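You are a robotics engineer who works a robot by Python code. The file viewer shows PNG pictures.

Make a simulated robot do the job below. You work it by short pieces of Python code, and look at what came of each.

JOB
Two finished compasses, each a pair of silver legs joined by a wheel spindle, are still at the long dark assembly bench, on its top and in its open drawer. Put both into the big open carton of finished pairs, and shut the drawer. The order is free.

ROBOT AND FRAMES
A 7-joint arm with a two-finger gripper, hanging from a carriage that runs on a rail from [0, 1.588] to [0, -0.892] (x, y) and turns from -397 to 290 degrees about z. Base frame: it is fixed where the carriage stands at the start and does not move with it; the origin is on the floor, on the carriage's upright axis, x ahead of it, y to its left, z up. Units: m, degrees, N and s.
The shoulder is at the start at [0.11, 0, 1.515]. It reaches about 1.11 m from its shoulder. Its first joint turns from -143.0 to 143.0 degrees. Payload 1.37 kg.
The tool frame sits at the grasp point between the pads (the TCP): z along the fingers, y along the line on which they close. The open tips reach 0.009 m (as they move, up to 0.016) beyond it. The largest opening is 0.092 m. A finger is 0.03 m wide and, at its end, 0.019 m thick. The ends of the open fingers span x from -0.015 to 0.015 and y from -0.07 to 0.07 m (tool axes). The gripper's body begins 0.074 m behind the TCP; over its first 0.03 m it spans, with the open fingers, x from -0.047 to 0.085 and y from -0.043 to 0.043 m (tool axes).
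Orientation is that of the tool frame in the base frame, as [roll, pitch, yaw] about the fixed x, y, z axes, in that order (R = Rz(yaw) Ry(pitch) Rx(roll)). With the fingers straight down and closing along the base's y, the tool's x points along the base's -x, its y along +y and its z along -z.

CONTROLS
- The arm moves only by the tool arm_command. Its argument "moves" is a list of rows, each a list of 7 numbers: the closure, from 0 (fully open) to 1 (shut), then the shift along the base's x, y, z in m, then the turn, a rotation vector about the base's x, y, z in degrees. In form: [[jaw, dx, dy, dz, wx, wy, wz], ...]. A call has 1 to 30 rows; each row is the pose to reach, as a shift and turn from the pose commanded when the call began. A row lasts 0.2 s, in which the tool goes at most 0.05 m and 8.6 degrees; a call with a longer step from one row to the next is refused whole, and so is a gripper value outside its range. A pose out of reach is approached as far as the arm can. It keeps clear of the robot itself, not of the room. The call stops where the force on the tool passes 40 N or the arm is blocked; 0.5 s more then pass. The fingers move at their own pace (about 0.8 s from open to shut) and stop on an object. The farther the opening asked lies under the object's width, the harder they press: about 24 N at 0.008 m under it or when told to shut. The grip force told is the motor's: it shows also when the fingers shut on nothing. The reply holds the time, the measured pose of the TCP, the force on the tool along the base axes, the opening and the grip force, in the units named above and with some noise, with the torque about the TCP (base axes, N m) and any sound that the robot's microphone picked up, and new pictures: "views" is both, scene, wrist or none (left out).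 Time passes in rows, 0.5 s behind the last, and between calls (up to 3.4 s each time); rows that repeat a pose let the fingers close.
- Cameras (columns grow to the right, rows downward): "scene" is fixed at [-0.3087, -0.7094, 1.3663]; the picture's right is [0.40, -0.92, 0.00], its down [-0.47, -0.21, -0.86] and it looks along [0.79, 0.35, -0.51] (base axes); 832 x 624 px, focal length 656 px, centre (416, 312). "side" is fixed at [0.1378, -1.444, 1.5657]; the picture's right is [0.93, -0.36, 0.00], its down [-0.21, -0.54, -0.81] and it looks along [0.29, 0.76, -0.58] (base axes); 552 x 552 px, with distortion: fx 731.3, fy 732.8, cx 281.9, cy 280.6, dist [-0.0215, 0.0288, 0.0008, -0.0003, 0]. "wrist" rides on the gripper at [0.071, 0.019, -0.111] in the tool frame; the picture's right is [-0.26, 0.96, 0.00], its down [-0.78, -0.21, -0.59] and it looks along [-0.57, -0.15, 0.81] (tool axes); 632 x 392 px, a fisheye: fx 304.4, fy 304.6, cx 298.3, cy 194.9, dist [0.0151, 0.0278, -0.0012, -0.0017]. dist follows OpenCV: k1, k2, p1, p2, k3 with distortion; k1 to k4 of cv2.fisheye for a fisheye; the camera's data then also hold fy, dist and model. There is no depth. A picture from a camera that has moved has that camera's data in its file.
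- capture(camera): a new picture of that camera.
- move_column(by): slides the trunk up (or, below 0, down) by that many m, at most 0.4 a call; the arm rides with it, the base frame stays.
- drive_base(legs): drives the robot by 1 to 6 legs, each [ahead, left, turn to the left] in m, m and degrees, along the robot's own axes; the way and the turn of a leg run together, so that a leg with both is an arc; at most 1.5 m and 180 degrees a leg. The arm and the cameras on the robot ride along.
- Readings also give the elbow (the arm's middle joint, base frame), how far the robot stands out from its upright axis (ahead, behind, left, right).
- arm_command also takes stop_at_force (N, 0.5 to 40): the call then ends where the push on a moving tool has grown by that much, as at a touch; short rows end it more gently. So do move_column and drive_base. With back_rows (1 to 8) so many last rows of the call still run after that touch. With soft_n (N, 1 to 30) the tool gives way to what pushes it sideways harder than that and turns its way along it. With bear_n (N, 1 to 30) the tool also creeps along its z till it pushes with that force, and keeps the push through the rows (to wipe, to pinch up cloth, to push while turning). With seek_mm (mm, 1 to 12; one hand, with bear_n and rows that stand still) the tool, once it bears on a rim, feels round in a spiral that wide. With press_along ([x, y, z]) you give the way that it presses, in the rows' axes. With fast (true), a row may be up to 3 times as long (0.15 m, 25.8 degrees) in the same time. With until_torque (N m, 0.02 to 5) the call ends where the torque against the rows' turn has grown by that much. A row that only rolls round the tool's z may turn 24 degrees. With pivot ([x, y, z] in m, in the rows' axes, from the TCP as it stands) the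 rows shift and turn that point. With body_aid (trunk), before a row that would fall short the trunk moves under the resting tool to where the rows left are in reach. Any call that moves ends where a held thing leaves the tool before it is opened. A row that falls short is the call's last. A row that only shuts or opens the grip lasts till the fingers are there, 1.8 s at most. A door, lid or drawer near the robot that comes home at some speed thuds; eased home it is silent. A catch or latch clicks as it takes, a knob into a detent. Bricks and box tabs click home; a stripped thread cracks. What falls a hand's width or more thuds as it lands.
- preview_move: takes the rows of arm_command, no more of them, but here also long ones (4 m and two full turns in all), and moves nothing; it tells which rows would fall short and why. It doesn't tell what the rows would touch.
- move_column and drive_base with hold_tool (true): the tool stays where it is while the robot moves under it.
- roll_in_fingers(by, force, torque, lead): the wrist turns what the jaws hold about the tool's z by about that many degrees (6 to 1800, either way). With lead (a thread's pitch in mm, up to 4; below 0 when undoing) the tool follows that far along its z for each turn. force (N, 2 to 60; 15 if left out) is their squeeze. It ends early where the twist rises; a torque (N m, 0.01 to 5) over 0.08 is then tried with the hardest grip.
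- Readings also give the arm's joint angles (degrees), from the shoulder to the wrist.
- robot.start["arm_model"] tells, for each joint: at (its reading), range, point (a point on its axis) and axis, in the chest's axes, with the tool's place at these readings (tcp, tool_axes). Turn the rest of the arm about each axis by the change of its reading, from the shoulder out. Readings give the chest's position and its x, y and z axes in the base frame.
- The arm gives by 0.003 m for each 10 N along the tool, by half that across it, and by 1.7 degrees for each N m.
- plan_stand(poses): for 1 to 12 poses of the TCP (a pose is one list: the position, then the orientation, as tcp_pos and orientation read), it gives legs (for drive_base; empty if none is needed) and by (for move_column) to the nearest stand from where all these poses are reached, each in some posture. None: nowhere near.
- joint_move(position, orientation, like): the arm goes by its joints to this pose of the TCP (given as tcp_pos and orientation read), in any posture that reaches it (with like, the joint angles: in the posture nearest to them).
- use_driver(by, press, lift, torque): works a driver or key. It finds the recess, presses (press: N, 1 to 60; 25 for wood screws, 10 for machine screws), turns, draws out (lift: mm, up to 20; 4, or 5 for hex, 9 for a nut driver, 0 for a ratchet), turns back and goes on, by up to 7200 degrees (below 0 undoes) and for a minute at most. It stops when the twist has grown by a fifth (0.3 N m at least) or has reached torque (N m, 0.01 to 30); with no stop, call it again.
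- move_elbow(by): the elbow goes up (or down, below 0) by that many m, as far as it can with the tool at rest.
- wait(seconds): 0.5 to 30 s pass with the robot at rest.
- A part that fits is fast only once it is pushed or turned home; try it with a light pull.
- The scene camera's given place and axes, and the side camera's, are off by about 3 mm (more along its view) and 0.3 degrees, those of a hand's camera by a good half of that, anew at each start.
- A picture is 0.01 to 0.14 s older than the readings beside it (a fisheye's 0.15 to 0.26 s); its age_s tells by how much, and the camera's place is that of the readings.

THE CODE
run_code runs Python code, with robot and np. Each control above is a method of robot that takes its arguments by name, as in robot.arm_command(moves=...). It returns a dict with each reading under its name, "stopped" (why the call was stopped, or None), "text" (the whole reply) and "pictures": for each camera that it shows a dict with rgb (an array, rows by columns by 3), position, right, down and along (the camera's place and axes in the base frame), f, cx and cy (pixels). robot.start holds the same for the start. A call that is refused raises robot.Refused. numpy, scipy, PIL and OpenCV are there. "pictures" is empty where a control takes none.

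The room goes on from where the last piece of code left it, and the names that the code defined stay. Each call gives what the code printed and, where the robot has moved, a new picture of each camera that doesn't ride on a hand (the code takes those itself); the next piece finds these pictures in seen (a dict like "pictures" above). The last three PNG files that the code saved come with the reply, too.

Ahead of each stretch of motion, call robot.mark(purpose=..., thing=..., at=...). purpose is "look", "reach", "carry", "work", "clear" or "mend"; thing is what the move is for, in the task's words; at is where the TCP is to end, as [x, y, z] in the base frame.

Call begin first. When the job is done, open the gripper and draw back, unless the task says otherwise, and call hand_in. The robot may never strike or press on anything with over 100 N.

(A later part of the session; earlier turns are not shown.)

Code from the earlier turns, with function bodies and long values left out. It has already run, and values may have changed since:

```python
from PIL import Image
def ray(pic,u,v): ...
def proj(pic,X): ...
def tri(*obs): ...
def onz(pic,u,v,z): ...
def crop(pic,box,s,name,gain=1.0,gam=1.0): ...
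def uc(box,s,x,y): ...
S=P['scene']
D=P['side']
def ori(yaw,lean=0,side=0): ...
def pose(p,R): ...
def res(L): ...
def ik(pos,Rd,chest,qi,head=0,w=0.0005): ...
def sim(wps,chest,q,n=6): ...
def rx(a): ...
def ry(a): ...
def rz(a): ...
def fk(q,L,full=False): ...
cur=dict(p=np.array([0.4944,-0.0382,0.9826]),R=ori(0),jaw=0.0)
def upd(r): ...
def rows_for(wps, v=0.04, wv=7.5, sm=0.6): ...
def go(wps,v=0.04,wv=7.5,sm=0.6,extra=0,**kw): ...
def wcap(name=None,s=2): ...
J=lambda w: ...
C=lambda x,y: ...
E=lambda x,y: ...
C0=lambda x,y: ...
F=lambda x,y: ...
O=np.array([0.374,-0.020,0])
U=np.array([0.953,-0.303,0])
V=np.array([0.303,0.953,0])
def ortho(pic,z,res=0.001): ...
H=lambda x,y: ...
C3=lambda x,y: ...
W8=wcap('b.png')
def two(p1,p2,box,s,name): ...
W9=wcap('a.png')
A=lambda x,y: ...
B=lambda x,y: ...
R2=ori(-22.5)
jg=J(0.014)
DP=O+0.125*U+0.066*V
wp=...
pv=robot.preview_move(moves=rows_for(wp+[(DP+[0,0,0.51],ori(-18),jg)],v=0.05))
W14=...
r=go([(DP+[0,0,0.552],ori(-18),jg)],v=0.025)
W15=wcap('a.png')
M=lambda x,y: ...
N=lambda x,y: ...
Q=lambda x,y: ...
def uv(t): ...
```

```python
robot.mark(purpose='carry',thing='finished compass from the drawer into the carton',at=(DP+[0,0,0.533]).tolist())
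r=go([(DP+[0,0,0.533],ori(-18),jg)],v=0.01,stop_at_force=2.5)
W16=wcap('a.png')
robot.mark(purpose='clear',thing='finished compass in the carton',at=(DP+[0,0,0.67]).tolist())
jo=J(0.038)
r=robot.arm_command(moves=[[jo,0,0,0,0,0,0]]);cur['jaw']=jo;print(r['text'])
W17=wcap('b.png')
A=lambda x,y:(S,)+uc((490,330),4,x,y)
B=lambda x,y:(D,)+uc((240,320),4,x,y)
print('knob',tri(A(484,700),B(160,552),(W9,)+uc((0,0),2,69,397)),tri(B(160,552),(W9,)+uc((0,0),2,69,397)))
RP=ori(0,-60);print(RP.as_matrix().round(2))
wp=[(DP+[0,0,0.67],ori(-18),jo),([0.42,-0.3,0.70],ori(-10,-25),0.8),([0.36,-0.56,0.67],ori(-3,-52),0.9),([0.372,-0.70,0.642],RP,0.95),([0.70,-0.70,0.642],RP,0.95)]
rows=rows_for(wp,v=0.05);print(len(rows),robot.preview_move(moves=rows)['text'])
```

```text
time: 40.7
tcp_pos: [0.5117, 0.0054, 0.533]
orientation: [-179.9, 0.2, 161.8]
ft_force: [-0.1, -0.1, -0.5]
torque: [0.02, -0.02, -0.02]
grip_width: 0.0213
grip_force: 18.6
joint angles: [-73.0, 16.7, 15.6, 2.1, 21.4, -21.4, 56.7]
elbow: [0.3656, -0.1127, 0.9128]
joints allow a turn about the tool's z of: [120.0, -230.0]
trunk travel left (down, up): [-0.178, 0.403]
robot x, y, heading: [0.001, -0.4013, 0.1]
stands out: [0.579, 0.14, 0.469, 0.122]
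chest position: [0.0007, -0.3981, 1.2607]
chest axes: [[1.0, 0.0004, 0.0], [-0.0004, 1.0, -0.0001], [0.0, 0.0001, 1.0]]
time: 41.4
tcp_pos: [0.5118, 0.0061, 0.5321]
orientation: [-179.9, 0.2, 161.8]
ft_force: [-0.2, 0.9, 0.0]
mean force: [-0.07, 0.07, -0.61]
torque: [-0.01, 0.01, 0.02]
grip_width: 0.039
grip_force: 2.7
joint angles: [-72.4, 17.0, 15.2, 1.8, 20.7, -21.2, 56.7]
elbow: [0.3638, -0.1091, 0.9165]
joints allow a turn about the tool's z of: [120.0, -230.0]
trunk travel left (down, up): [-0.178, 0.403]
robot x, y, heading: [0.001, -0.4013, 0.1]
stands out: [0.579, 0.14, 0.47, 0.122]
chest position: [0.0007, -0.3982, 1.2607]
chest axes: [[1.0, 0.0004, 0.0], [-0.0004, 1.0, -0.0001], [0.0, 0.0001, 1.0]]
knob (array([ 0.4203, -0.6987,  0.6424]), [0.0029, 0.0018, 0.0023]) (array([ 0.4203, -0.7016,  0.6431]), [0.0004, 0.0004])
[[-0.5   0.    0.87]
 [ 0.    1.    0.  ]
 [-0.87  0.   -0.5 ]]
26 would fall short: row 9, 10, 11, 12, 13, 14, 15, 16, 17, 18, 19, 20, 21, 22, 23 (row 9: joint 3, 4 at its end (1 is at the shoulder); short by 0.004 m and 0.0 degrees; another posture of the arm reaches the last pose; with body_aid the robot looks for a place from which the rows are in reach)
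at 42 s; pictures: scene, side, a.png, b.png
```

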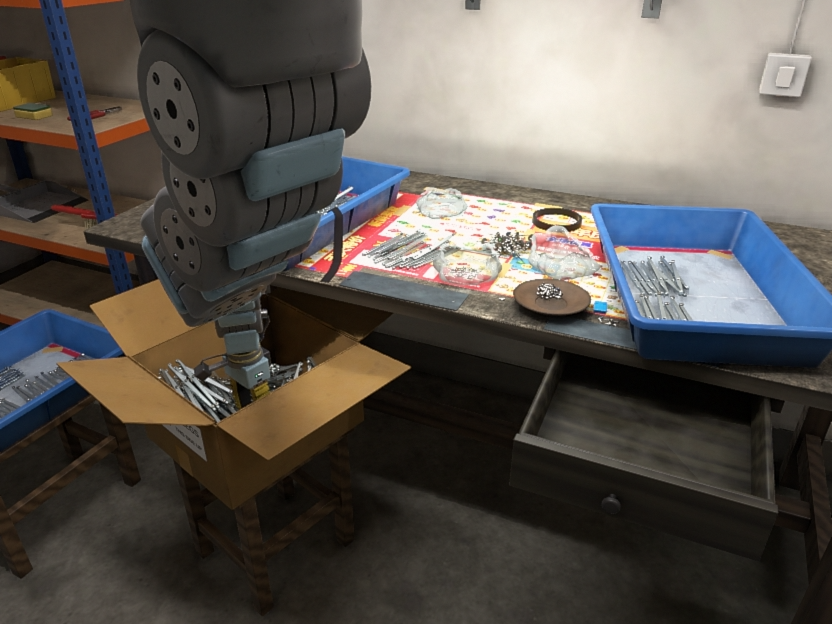

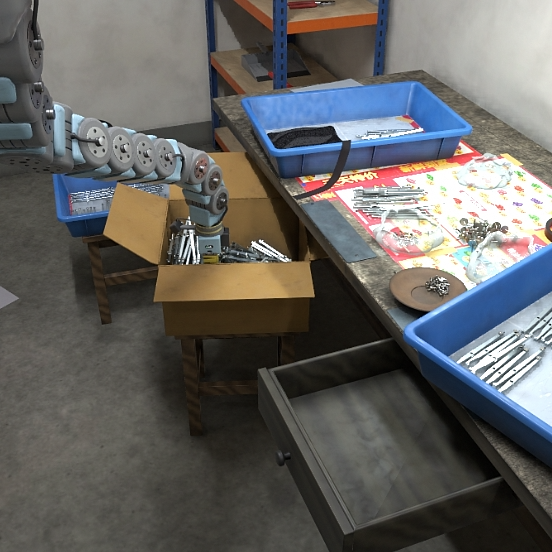

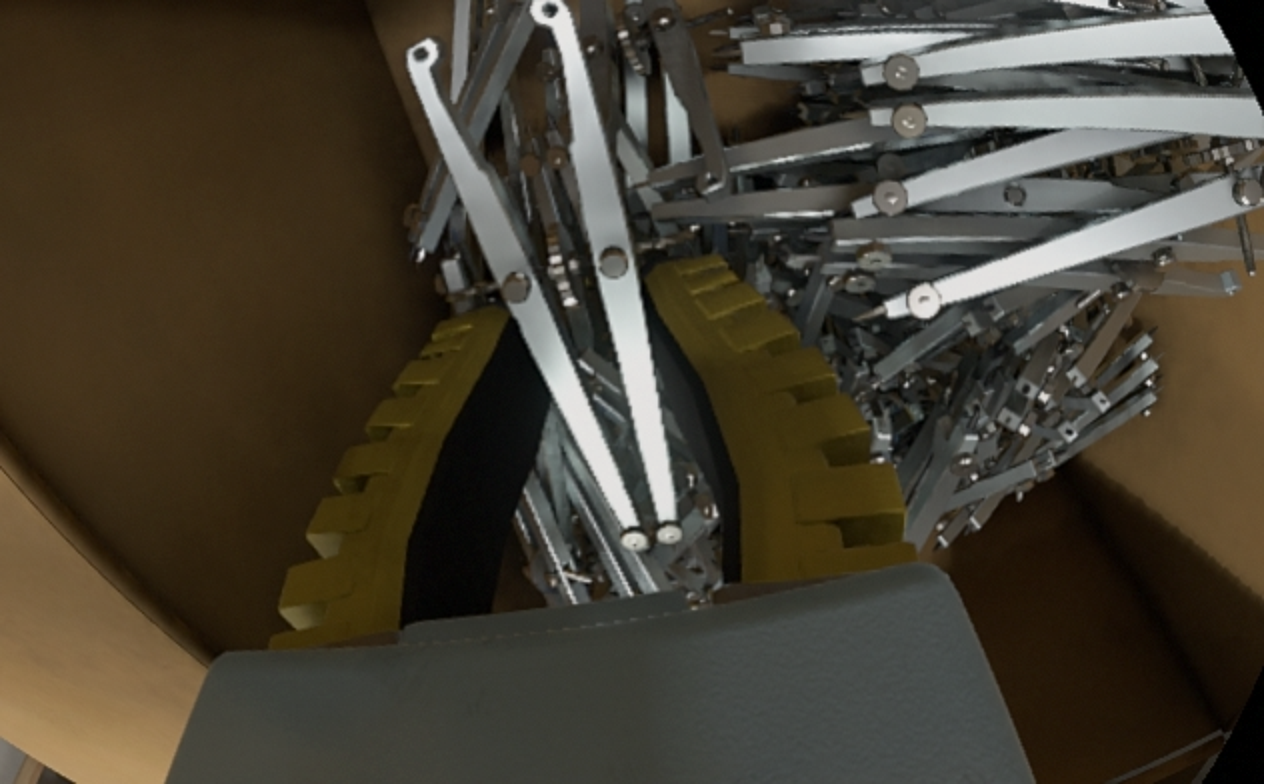

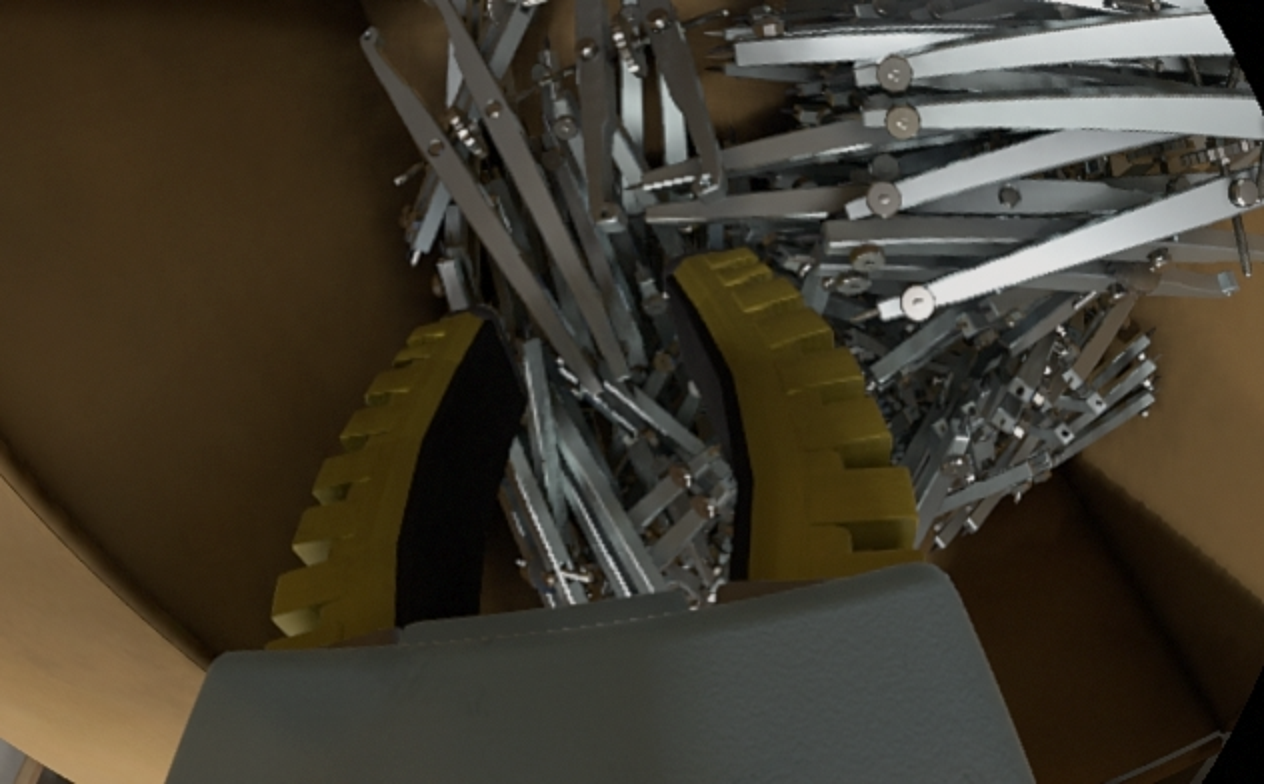

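```python
ch=np.array(r['chest position'])
rng=np.random.default_rng(0)
seeds=[np.array([0,5,30,30,80,-25,0.]),np.array([20,-10,20,30,40,-10,0.]),np.array([30,-20,10,30,10,-10,0.]),np.array([20,-10,30,30,120,-10,80.])]
for yaw in (0,-20,-35):
  for lean in (20,30,40,50,60):
    print(yaw,lean,[int(1000*min(ik(np.array([x,-0.70,0.64]),ori(yaw,-lean),ch,s)[1] for s in seeds)) for x in (0.37,0.42,0.5,0.6,0.7)])
```

```text
0 20 [0, 0, 0, 0, 0]
0 30 [0, 0, 0, 0, 0]
0 40 [0, 0, 0, 0, 0]
0 50 [0, 0, 0, 0, 0]
0 60 [0, 0, 0, 0, 0]
-20 20 [0, 0, 0, 0, 0]
-20 30 [0, 0, 0, 0, 0]
-20 40 [0, 0, 0, 0, 0]
-20 50 [0, 0, 0, 0, 0]
-20 60 [0, 0, 0, 0, 0]
-35 20 [0, 0, 0, 0, 0]
-35 30 [0, 0, 0, 0, 0]
-35 40 [0, 0, 0, 0, 0]
-35 50 [0, 0, 0, 0, 0]
-35 60 [0, 0, 0, 0, 0]
at 42 s; pictures: none, as the robot has not moved
```

```python
R45=ori(0,-45)
cands={
'a':[(DP+[0,0,0.67],ori(-18),jo),([0.47,-0.27,0.665],ori(-12,-8),0.75),([0.375,-0.48,0.635],ori(-6,-20),0.9),([0.36,-0.62,0.635],ori(-2,-36),0.95),([0.378,-0.701,0.643],R45,0.95)],
'b':[(DP+[0,0,0.67],ori(-18),jo),([0.47,-0.27,0.665],ori(-12,0),0.75),([0.38,-0.48,0.635],ori(-6,-8),0.9),([0.365,-0.62,0.635],ori(-2,-28),0.95),([0.378,-0.701,0.643],R45,0.95)],
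'c':[(DP+[0,0,0.67],ori(-18),jo),([0.47,-0.27,0.665],ori(-12,-15),0.75),([0.375,-0.48,0.61],ori(-6,-32),0.9),([0.36,-0.62,0.62],ori(-2,-42),0.95),([0.378,-0.701,0.643],R45,0.95)]}
for k,wp in cands.items():
    rows=rows_for(wp+[([0.70,-0.701,0.64],RP,0.95)],v=0.05,wv=8.5);print(k,len(rows),robot.preview_move(moves=rows[-30:])['text'])
```

```text
a 26 would fall short: row 13, 14, 15, 16, 17 (row 13: joint 3, 4 at its end (1 is at the shoulder); short by 0.049 m and 3.0 degrees; another posture of the arm reaches the last pose; with body_aid the robot looks for a place from which the rows are in reach)
b 26 every row is in reach
c 26 every row is in reach
at 42 s; pictures: scene, side
```

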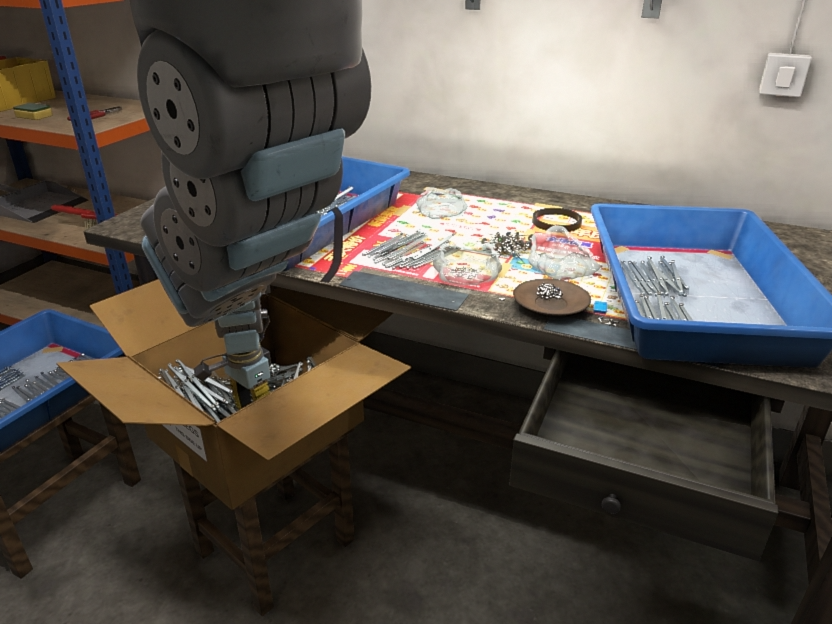

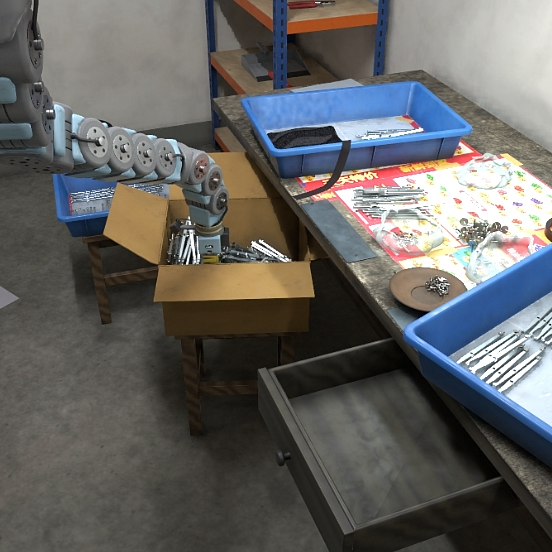

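```python
wp=[(DP+[0,0,0.675],ori(-18),jo),([0.47,-0.27,0.665],ori(-12,-15),0.75),([0.378,-0.48,0.605],ori(-6,-32),0.9),([0.362,-0.62,0.62],ori(-2,-42),1.0),([0.378,-0.701,0.644],R45,1.0)]
rows=rows_for(wp);last=rows_for([([0.70,-0.701,0.64],RP,1.0)])[-1]
pv=robot.preview_move(moves=rows+[last]);print(len(rows),pv['text'])
if pv['text'].startswith('every'):
    robot.mark(purpose='reach',thing='knob of the drawer',at=[0.378,-0.701,0.644])
    r=go(wp)
    W18=wcap('a.png')
```

```text
24 every row is in reach
time: 46.8
tcp_pos: [0.3769, -0.7, 0.6442]
orientation: [179.7, 45.2, 179.7]
ft_force: [0.6, 0.7, -0.3]
torque: [-0.01, 0.01, -0.01]
grip_width: 0.0
grip_force: 16.5
joint angles: [50.9, -4.6, 28.4, 26.2, 88.8, -17.3, -51.8]
elbow: [0.0123, -0.5708, 0.8675]
joints allow a turn about the tool's z of: [290.0, -120.0]
trunk travel left (down, up): [-0.178, 0.403]
robot x, y, heading: [0.001, -0.4013, 0.1]
stands out: [0.398, 0.14, 0.113, 0.369]
chest position: [0.0008, -0.3982, 1.2606]
chest axes: [[1.0, 0.0004, 0.0001], [-0.0004, 1.0, -0.0001], [-0.0001, 0.0001, 1.0]]
at 47 s; pictures: scene, side, a.png
```

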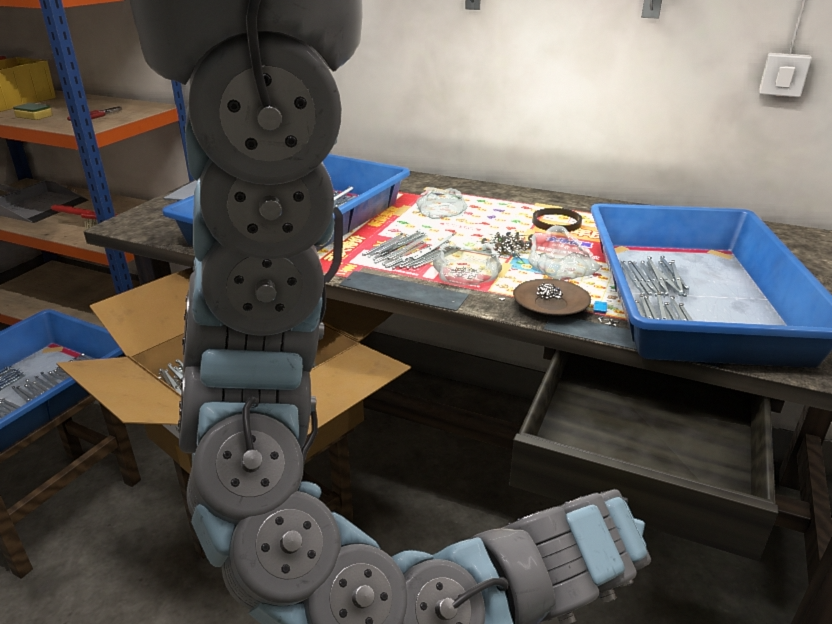

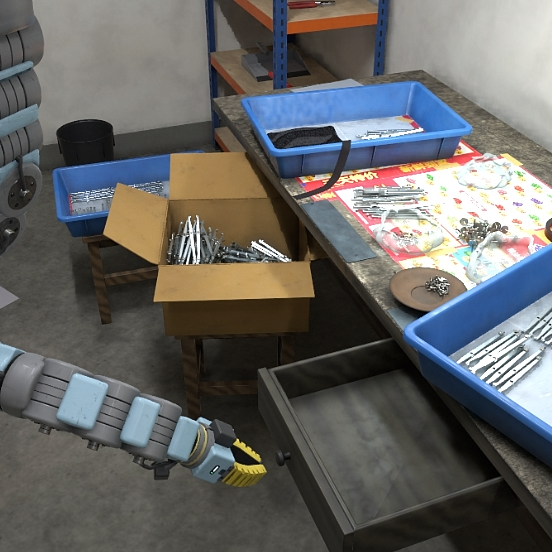

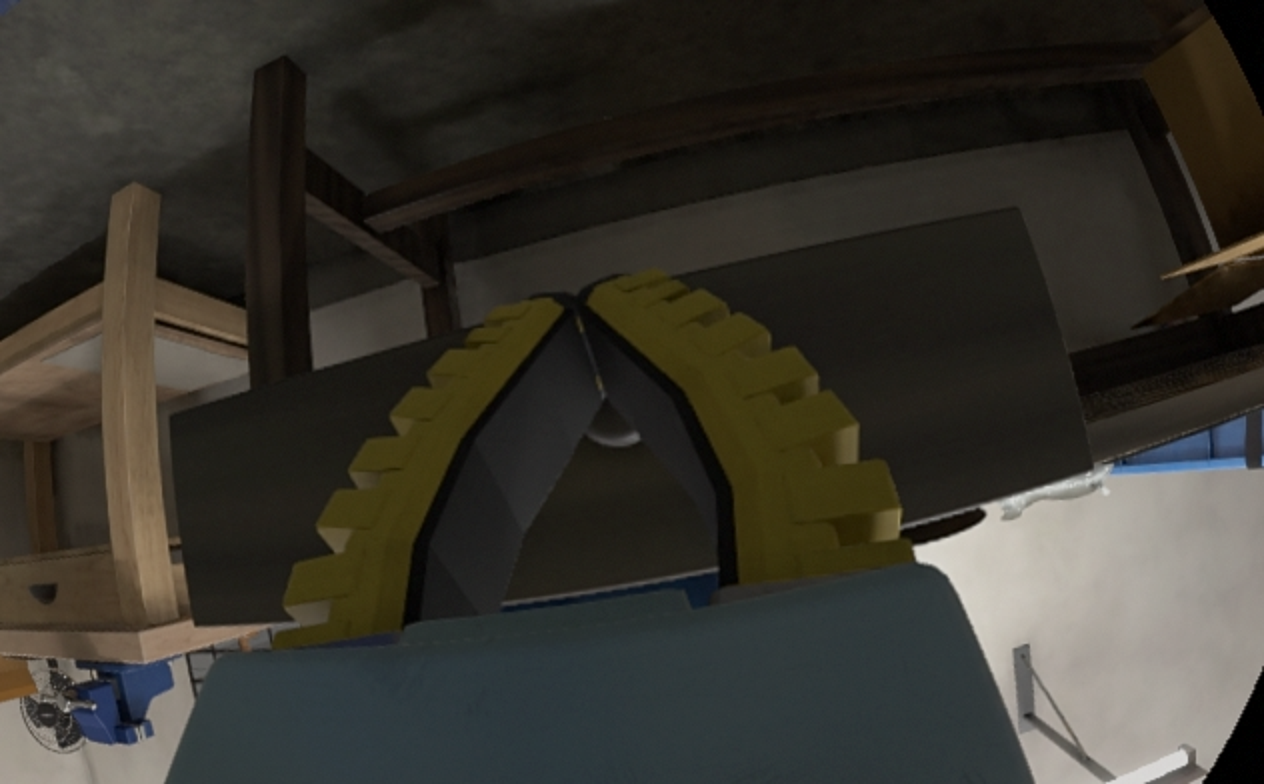

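```python
o,d=ray(W18,*uc((0,0),2,620,446));print('knob top',o+d*(0.421-o[0])/d[0])
steps=[0.005,0.007,0.007,0.008,0.012,0.016]+[0.02]*7+[0.017,0.012,0.008,0.005]
xs=np.cumsum(steps);print(xs[-1])
rows=[[1.0,float(x),0,float(-0.005*x/xs[-1]),0,float(-15*x/xs[-1]),0] for x in xs]
pv=robot.preview_move(moves=rows+[[1,0.33,0,-0.005,0,-15,0]]);print(pv['text'])
if pv['text'].startswith('every'):
    robot.mark(purpose='work',thing='drawer, pushed shut by its knob',at=[0.67,-0.701,0.639])
    r=robot.arm_command(moves=rows);print(r['text']);upd(r)
    W19=wcap('a.png')
```

```text
knob top [ 0.421      -0.70395017  0.65970562]
0.237
every row is in reach
time: 50.5
tcp_pos: [0.6121, -0.6989, 0.6382]
orientation: [179.3, 60.2, 179.2]
ft_force: [-1.6, -0.4, -0.5]
torque: [-0.01, 0.0, -0.03]
grip_width: 0.0
grip_force: 16.3
joint angles: [29.6, 2.5, 12.7, 18.5, 76.7, -13.8, -63.0]
elbow: [0.2051, -0.5782, 0.8037]
joints allow a turn about the tool's z of: [290.0, -110.0]
trunk travel left (down, up): [-0.178, 0.403]
robot x, y, heading: [0.001, -0.4013, 0.1]
stands out: [0.633, 0.14, 0.105, 0.365]
chest position: [0.0005, -0.3982, 1.2606]
chest axes: [[1.0, 0.0004, -0.0002], [-0.0004, 1.0, -0.0001], [0.0002, 0.0001, 1.0]]
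at 51 s; pictures: scene, side, a.png
```

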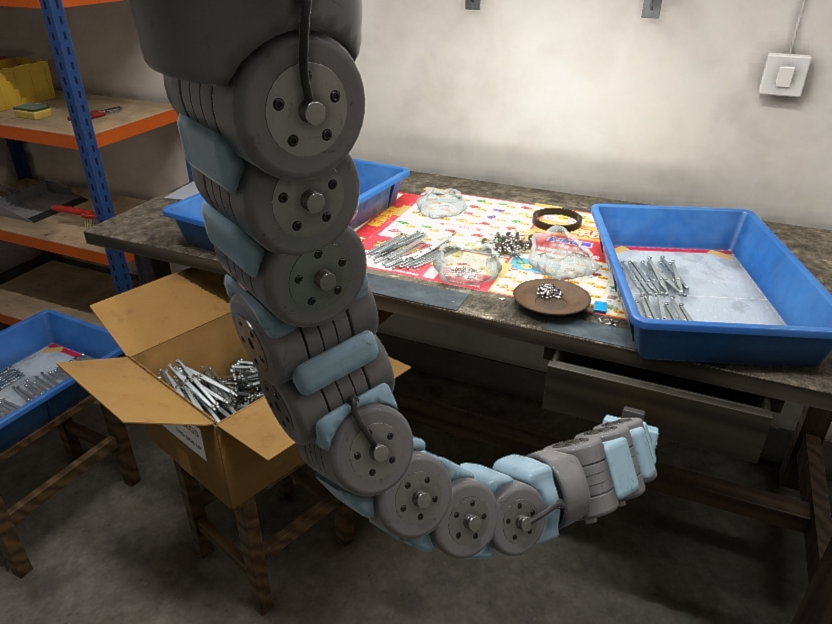

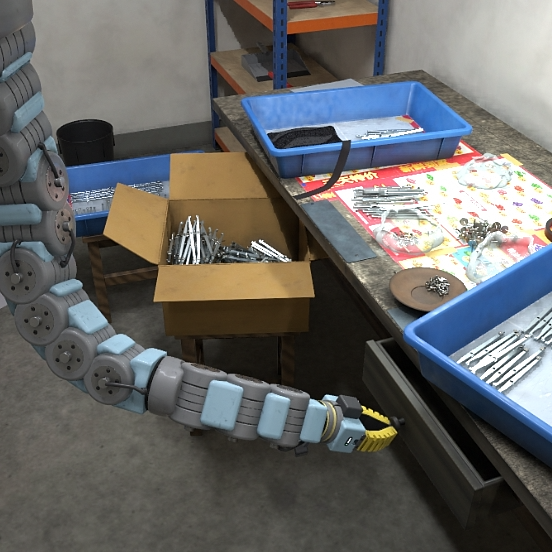

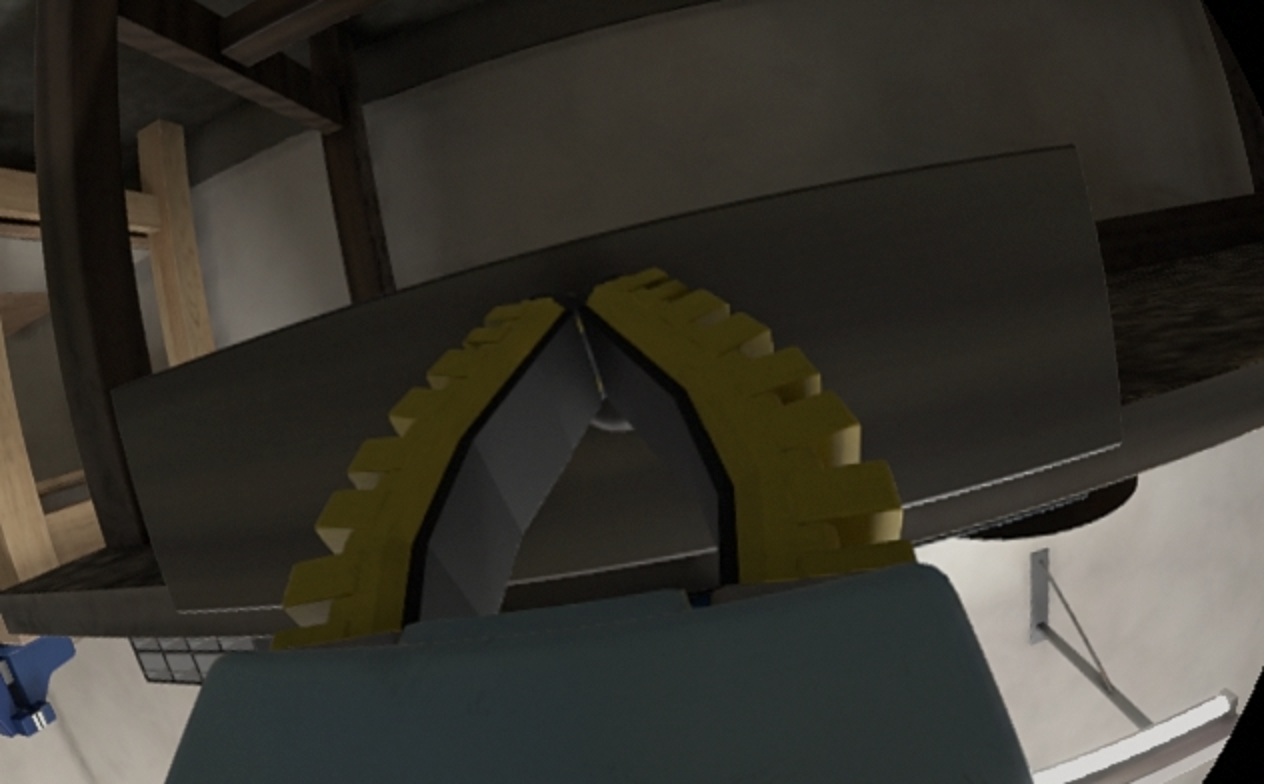

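```python
rows=[[1.0,float(x),0,0,0,0,0] for x in np.arange(0.01,0.0901,0.01)]
r=robot.arm_command(moves=rows,stop_at_force=10);print(r['text']);upd(r)
W20=wcap('a.png')
```

```text
time: 53.5
tcp_pos: [0.6628, -0.6997, 0.6373]
orientation: [179.7, 59.9, 179.9]
ft_force: [-4.9, -1.0, -1.0]
torque: [0.03, 0.01, 0.06]
grip_width: 0.0
grip_force: 16.5
joint angles: [26.5, 5.1, 11.0, 16.1, 73.8, -13.3, -64.7]
elbow: [0.2566, -0.5877, 0.8119]
joints allow a turn about the tool's z of: [240.0, -100.0]
trunk travel left (down, up): [-0.177, 0.404]
robot x, y, heading: [0.001, -0.4013, 0.1]
stands out: [0.683, 0.141, 0.104, 0.366]
chest position: [-0.0013, -0.3981, 1.2603]
chest axes: [[1.0, 0.0004, -0.0012], [-0.0004, 1.0, 0.0], [0.0012, 0.0, 1.0]]
heard: thud
stopped in row 6: the force on the tool changed by as much as was asked; the commanded pose now lies on the row's line, as far along as the tool got
at 54 s; pictures: scene, side, a.png
```

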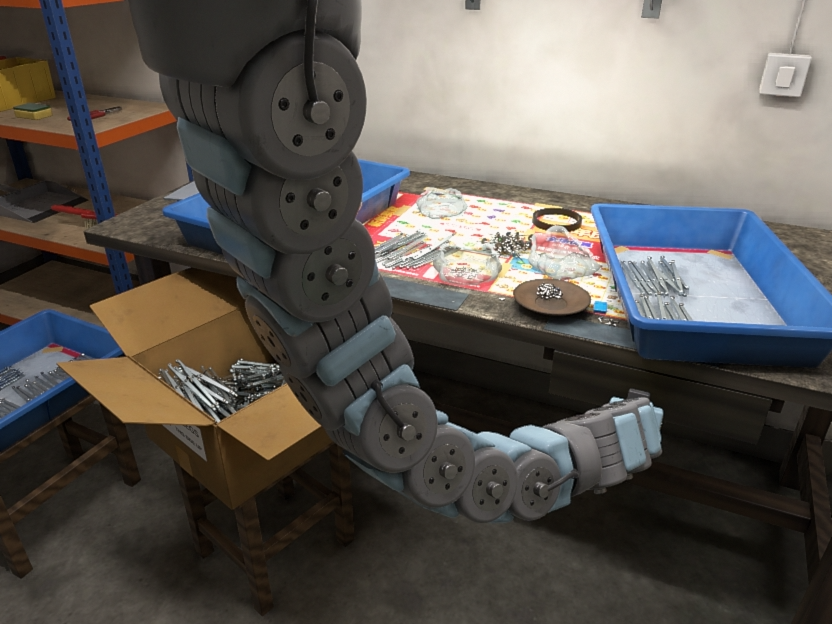

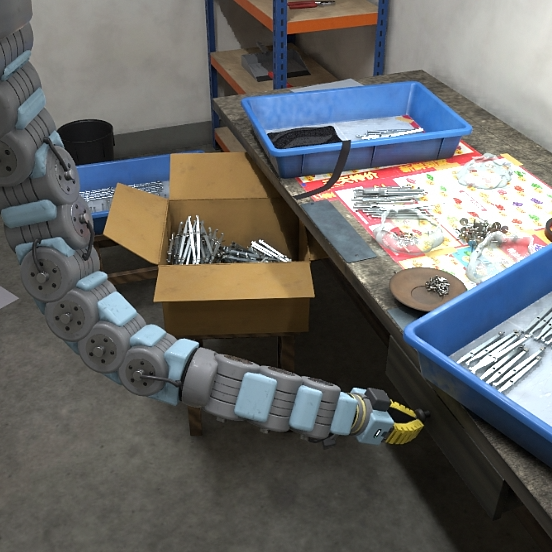

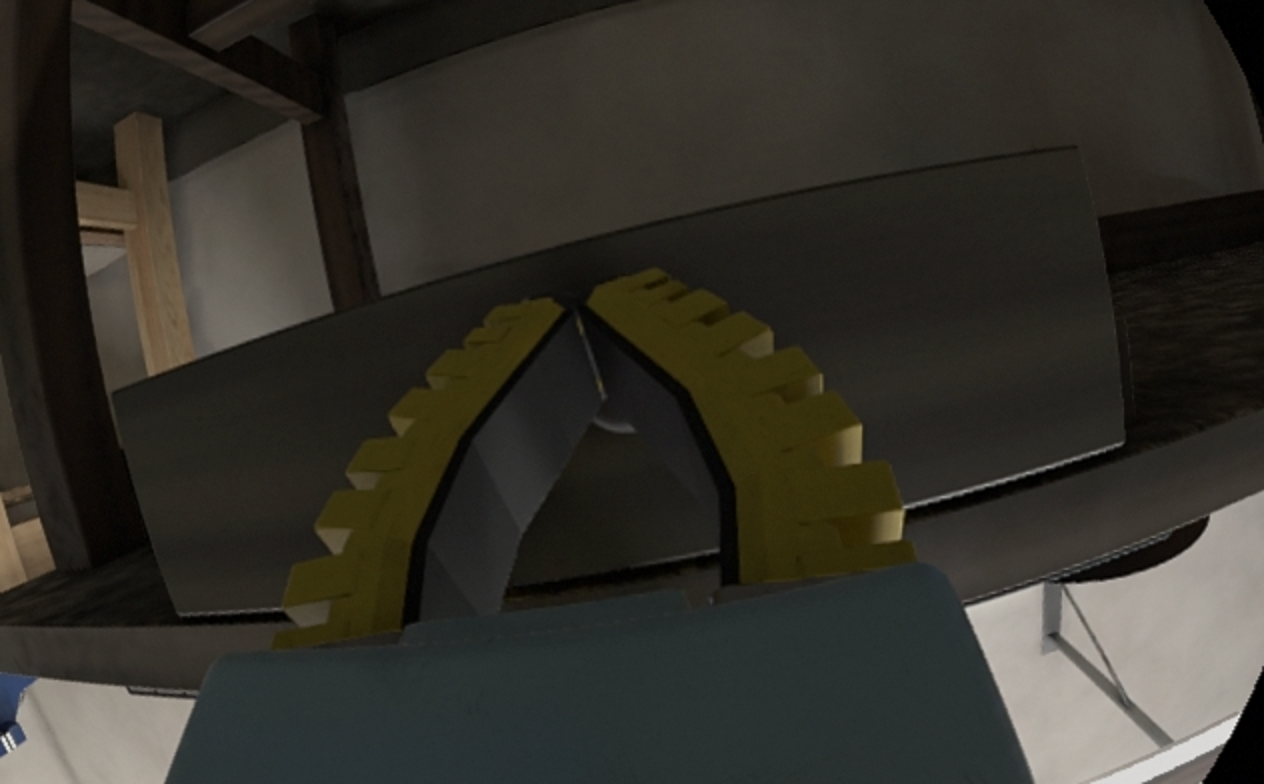

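```python
S20=seen['scene'];D20=seen['side']
robot.mark(purpose='clear',thing='drawer',at=[0.52,-0.70,0.68])
cur['jaw']=1.0
r=go([([0.635,-0.70,0.643],RP,0.97),([0.52,-0.70,0.68],RP,0.0)],v=0.03)
Sf=robot.capture(camera='scene')['pictures']['scene'];Df=robot.capture(camera='side')['pictures']['side']
Wf=wcap('a.png')
def two(p1,p2,box,s,name,gam=0.6):
    ims=[Image.fromarray((255*(np.asarray(p['rgb'])/255.)**gam).astype('uint8')).crop(box) for p in (p1,p2)]
    Image.fromarray(np.hstack([np.array(i.resize((i.width*s,i.height*s),Image.BICUBIC)) for i in ims])).save(name)
two(D20,Df,(360,310,552,552),3,'b.png')
two(D,Df,(200,60,552,400),2,'c.png',1.0)
```

```text
time: 55.4
tcp_pos: [0.5222, -0.6972, 0.683]
orientation: [-179.9, 60.1, 179.9]
ft_force: [-0.4, 0.5, 0.2]
torque: [0.01, 0.0, -0.02]
grip_width: 0.0916
grip_force: 0.1
joint angles: [40.9, -1.4, 17.6, 24.1, 80.4, -15.7, -55.2]
elbow: [0.1092, -0.5771, 0.8209]
joints allow a turn about the tool's z of: [280.0, -110.0]
trunk travel left (down, up): [-0.177, 0.404]
robot x, y, heading: [0.001, -0.4013, 0.1]
stands out: [0.539, 0.14, 0.109, 0.372]
chest position: [-0.0011, -0.3971, 1.2613]
chest axes: [[1.0, 0.0004, 0.0], [-0.0004, 1.0, 0.0], [0.0, 0.0, 1.0]]
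at 55 s; pictures: scene, side, a.png, b.png, c.png
```

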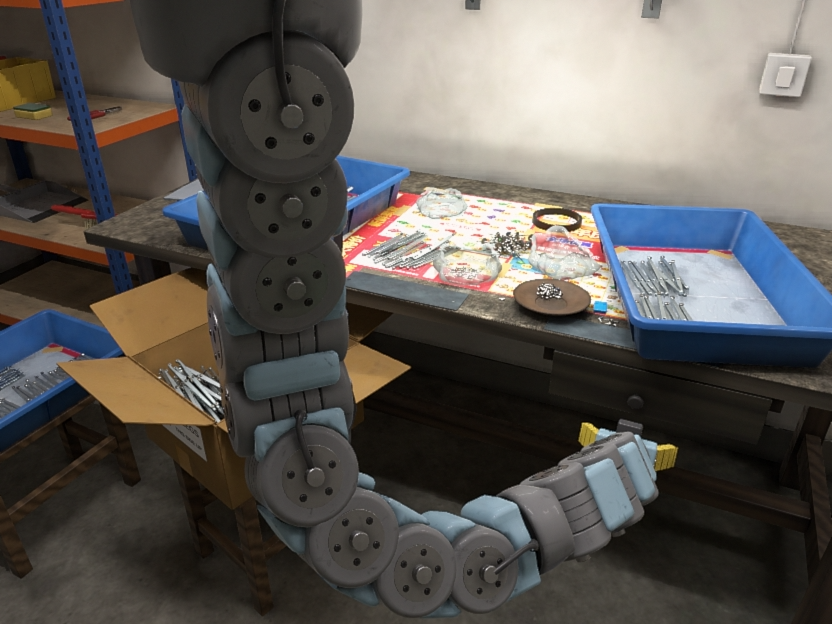

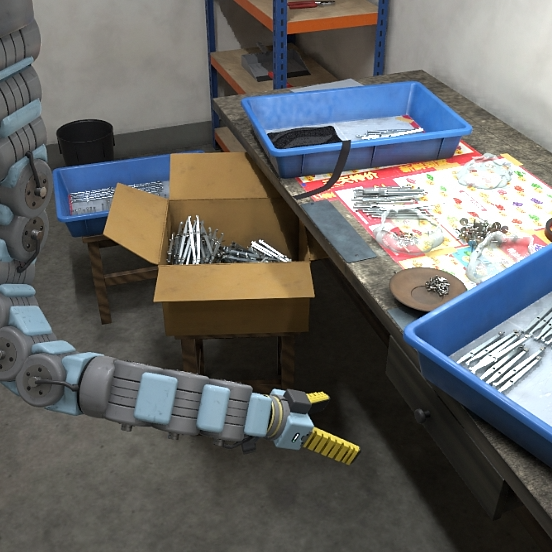

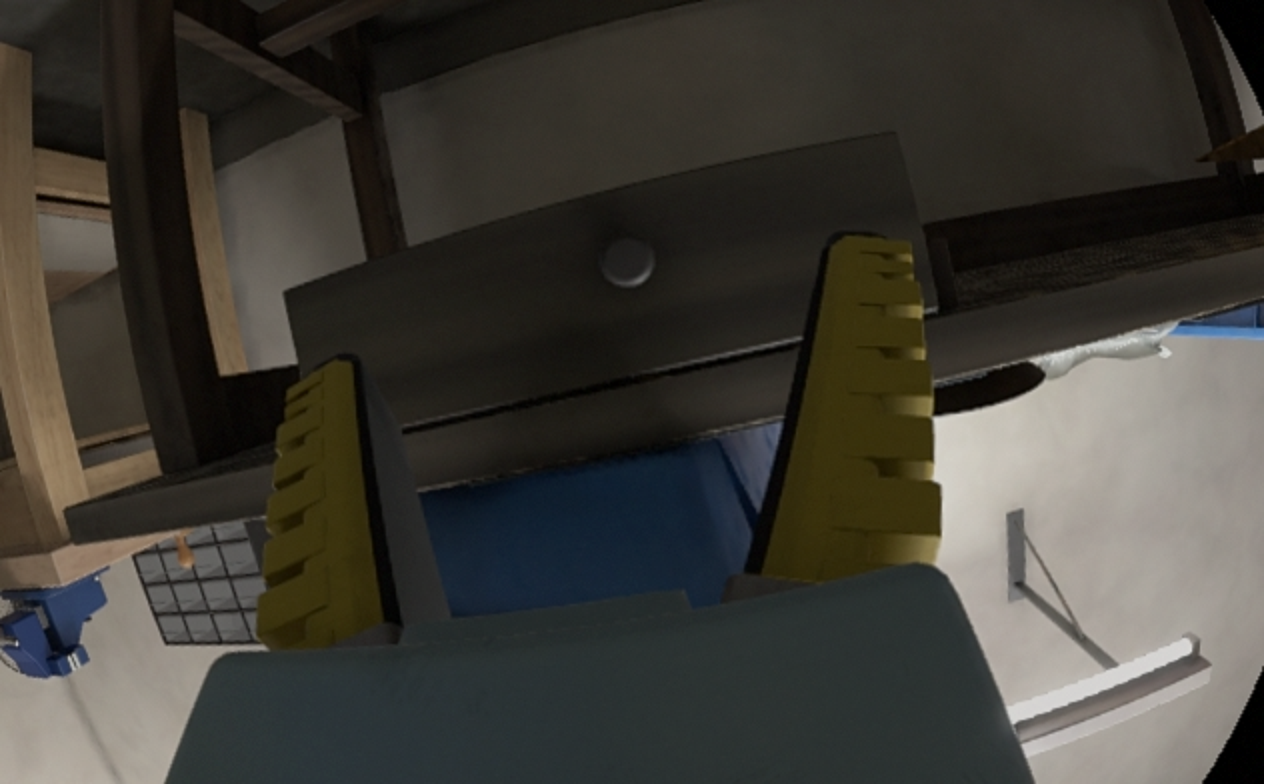

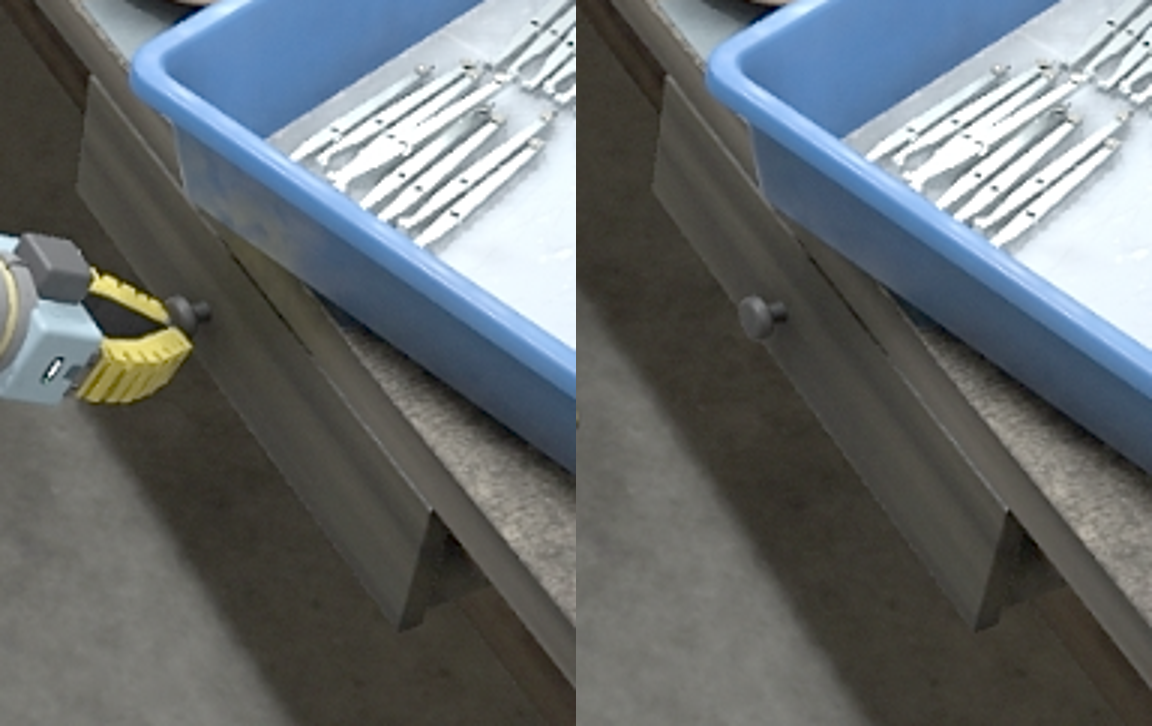

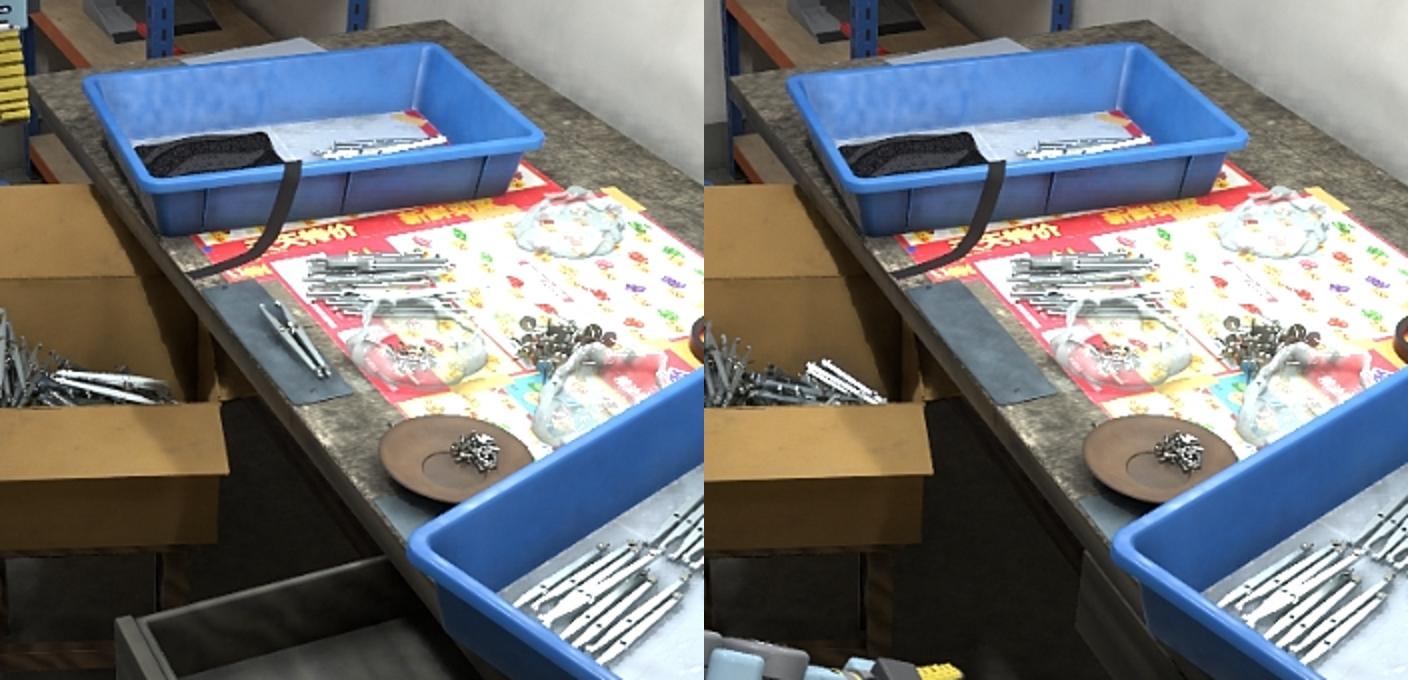

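Request:
hand_in()

```text
Handed in.
```

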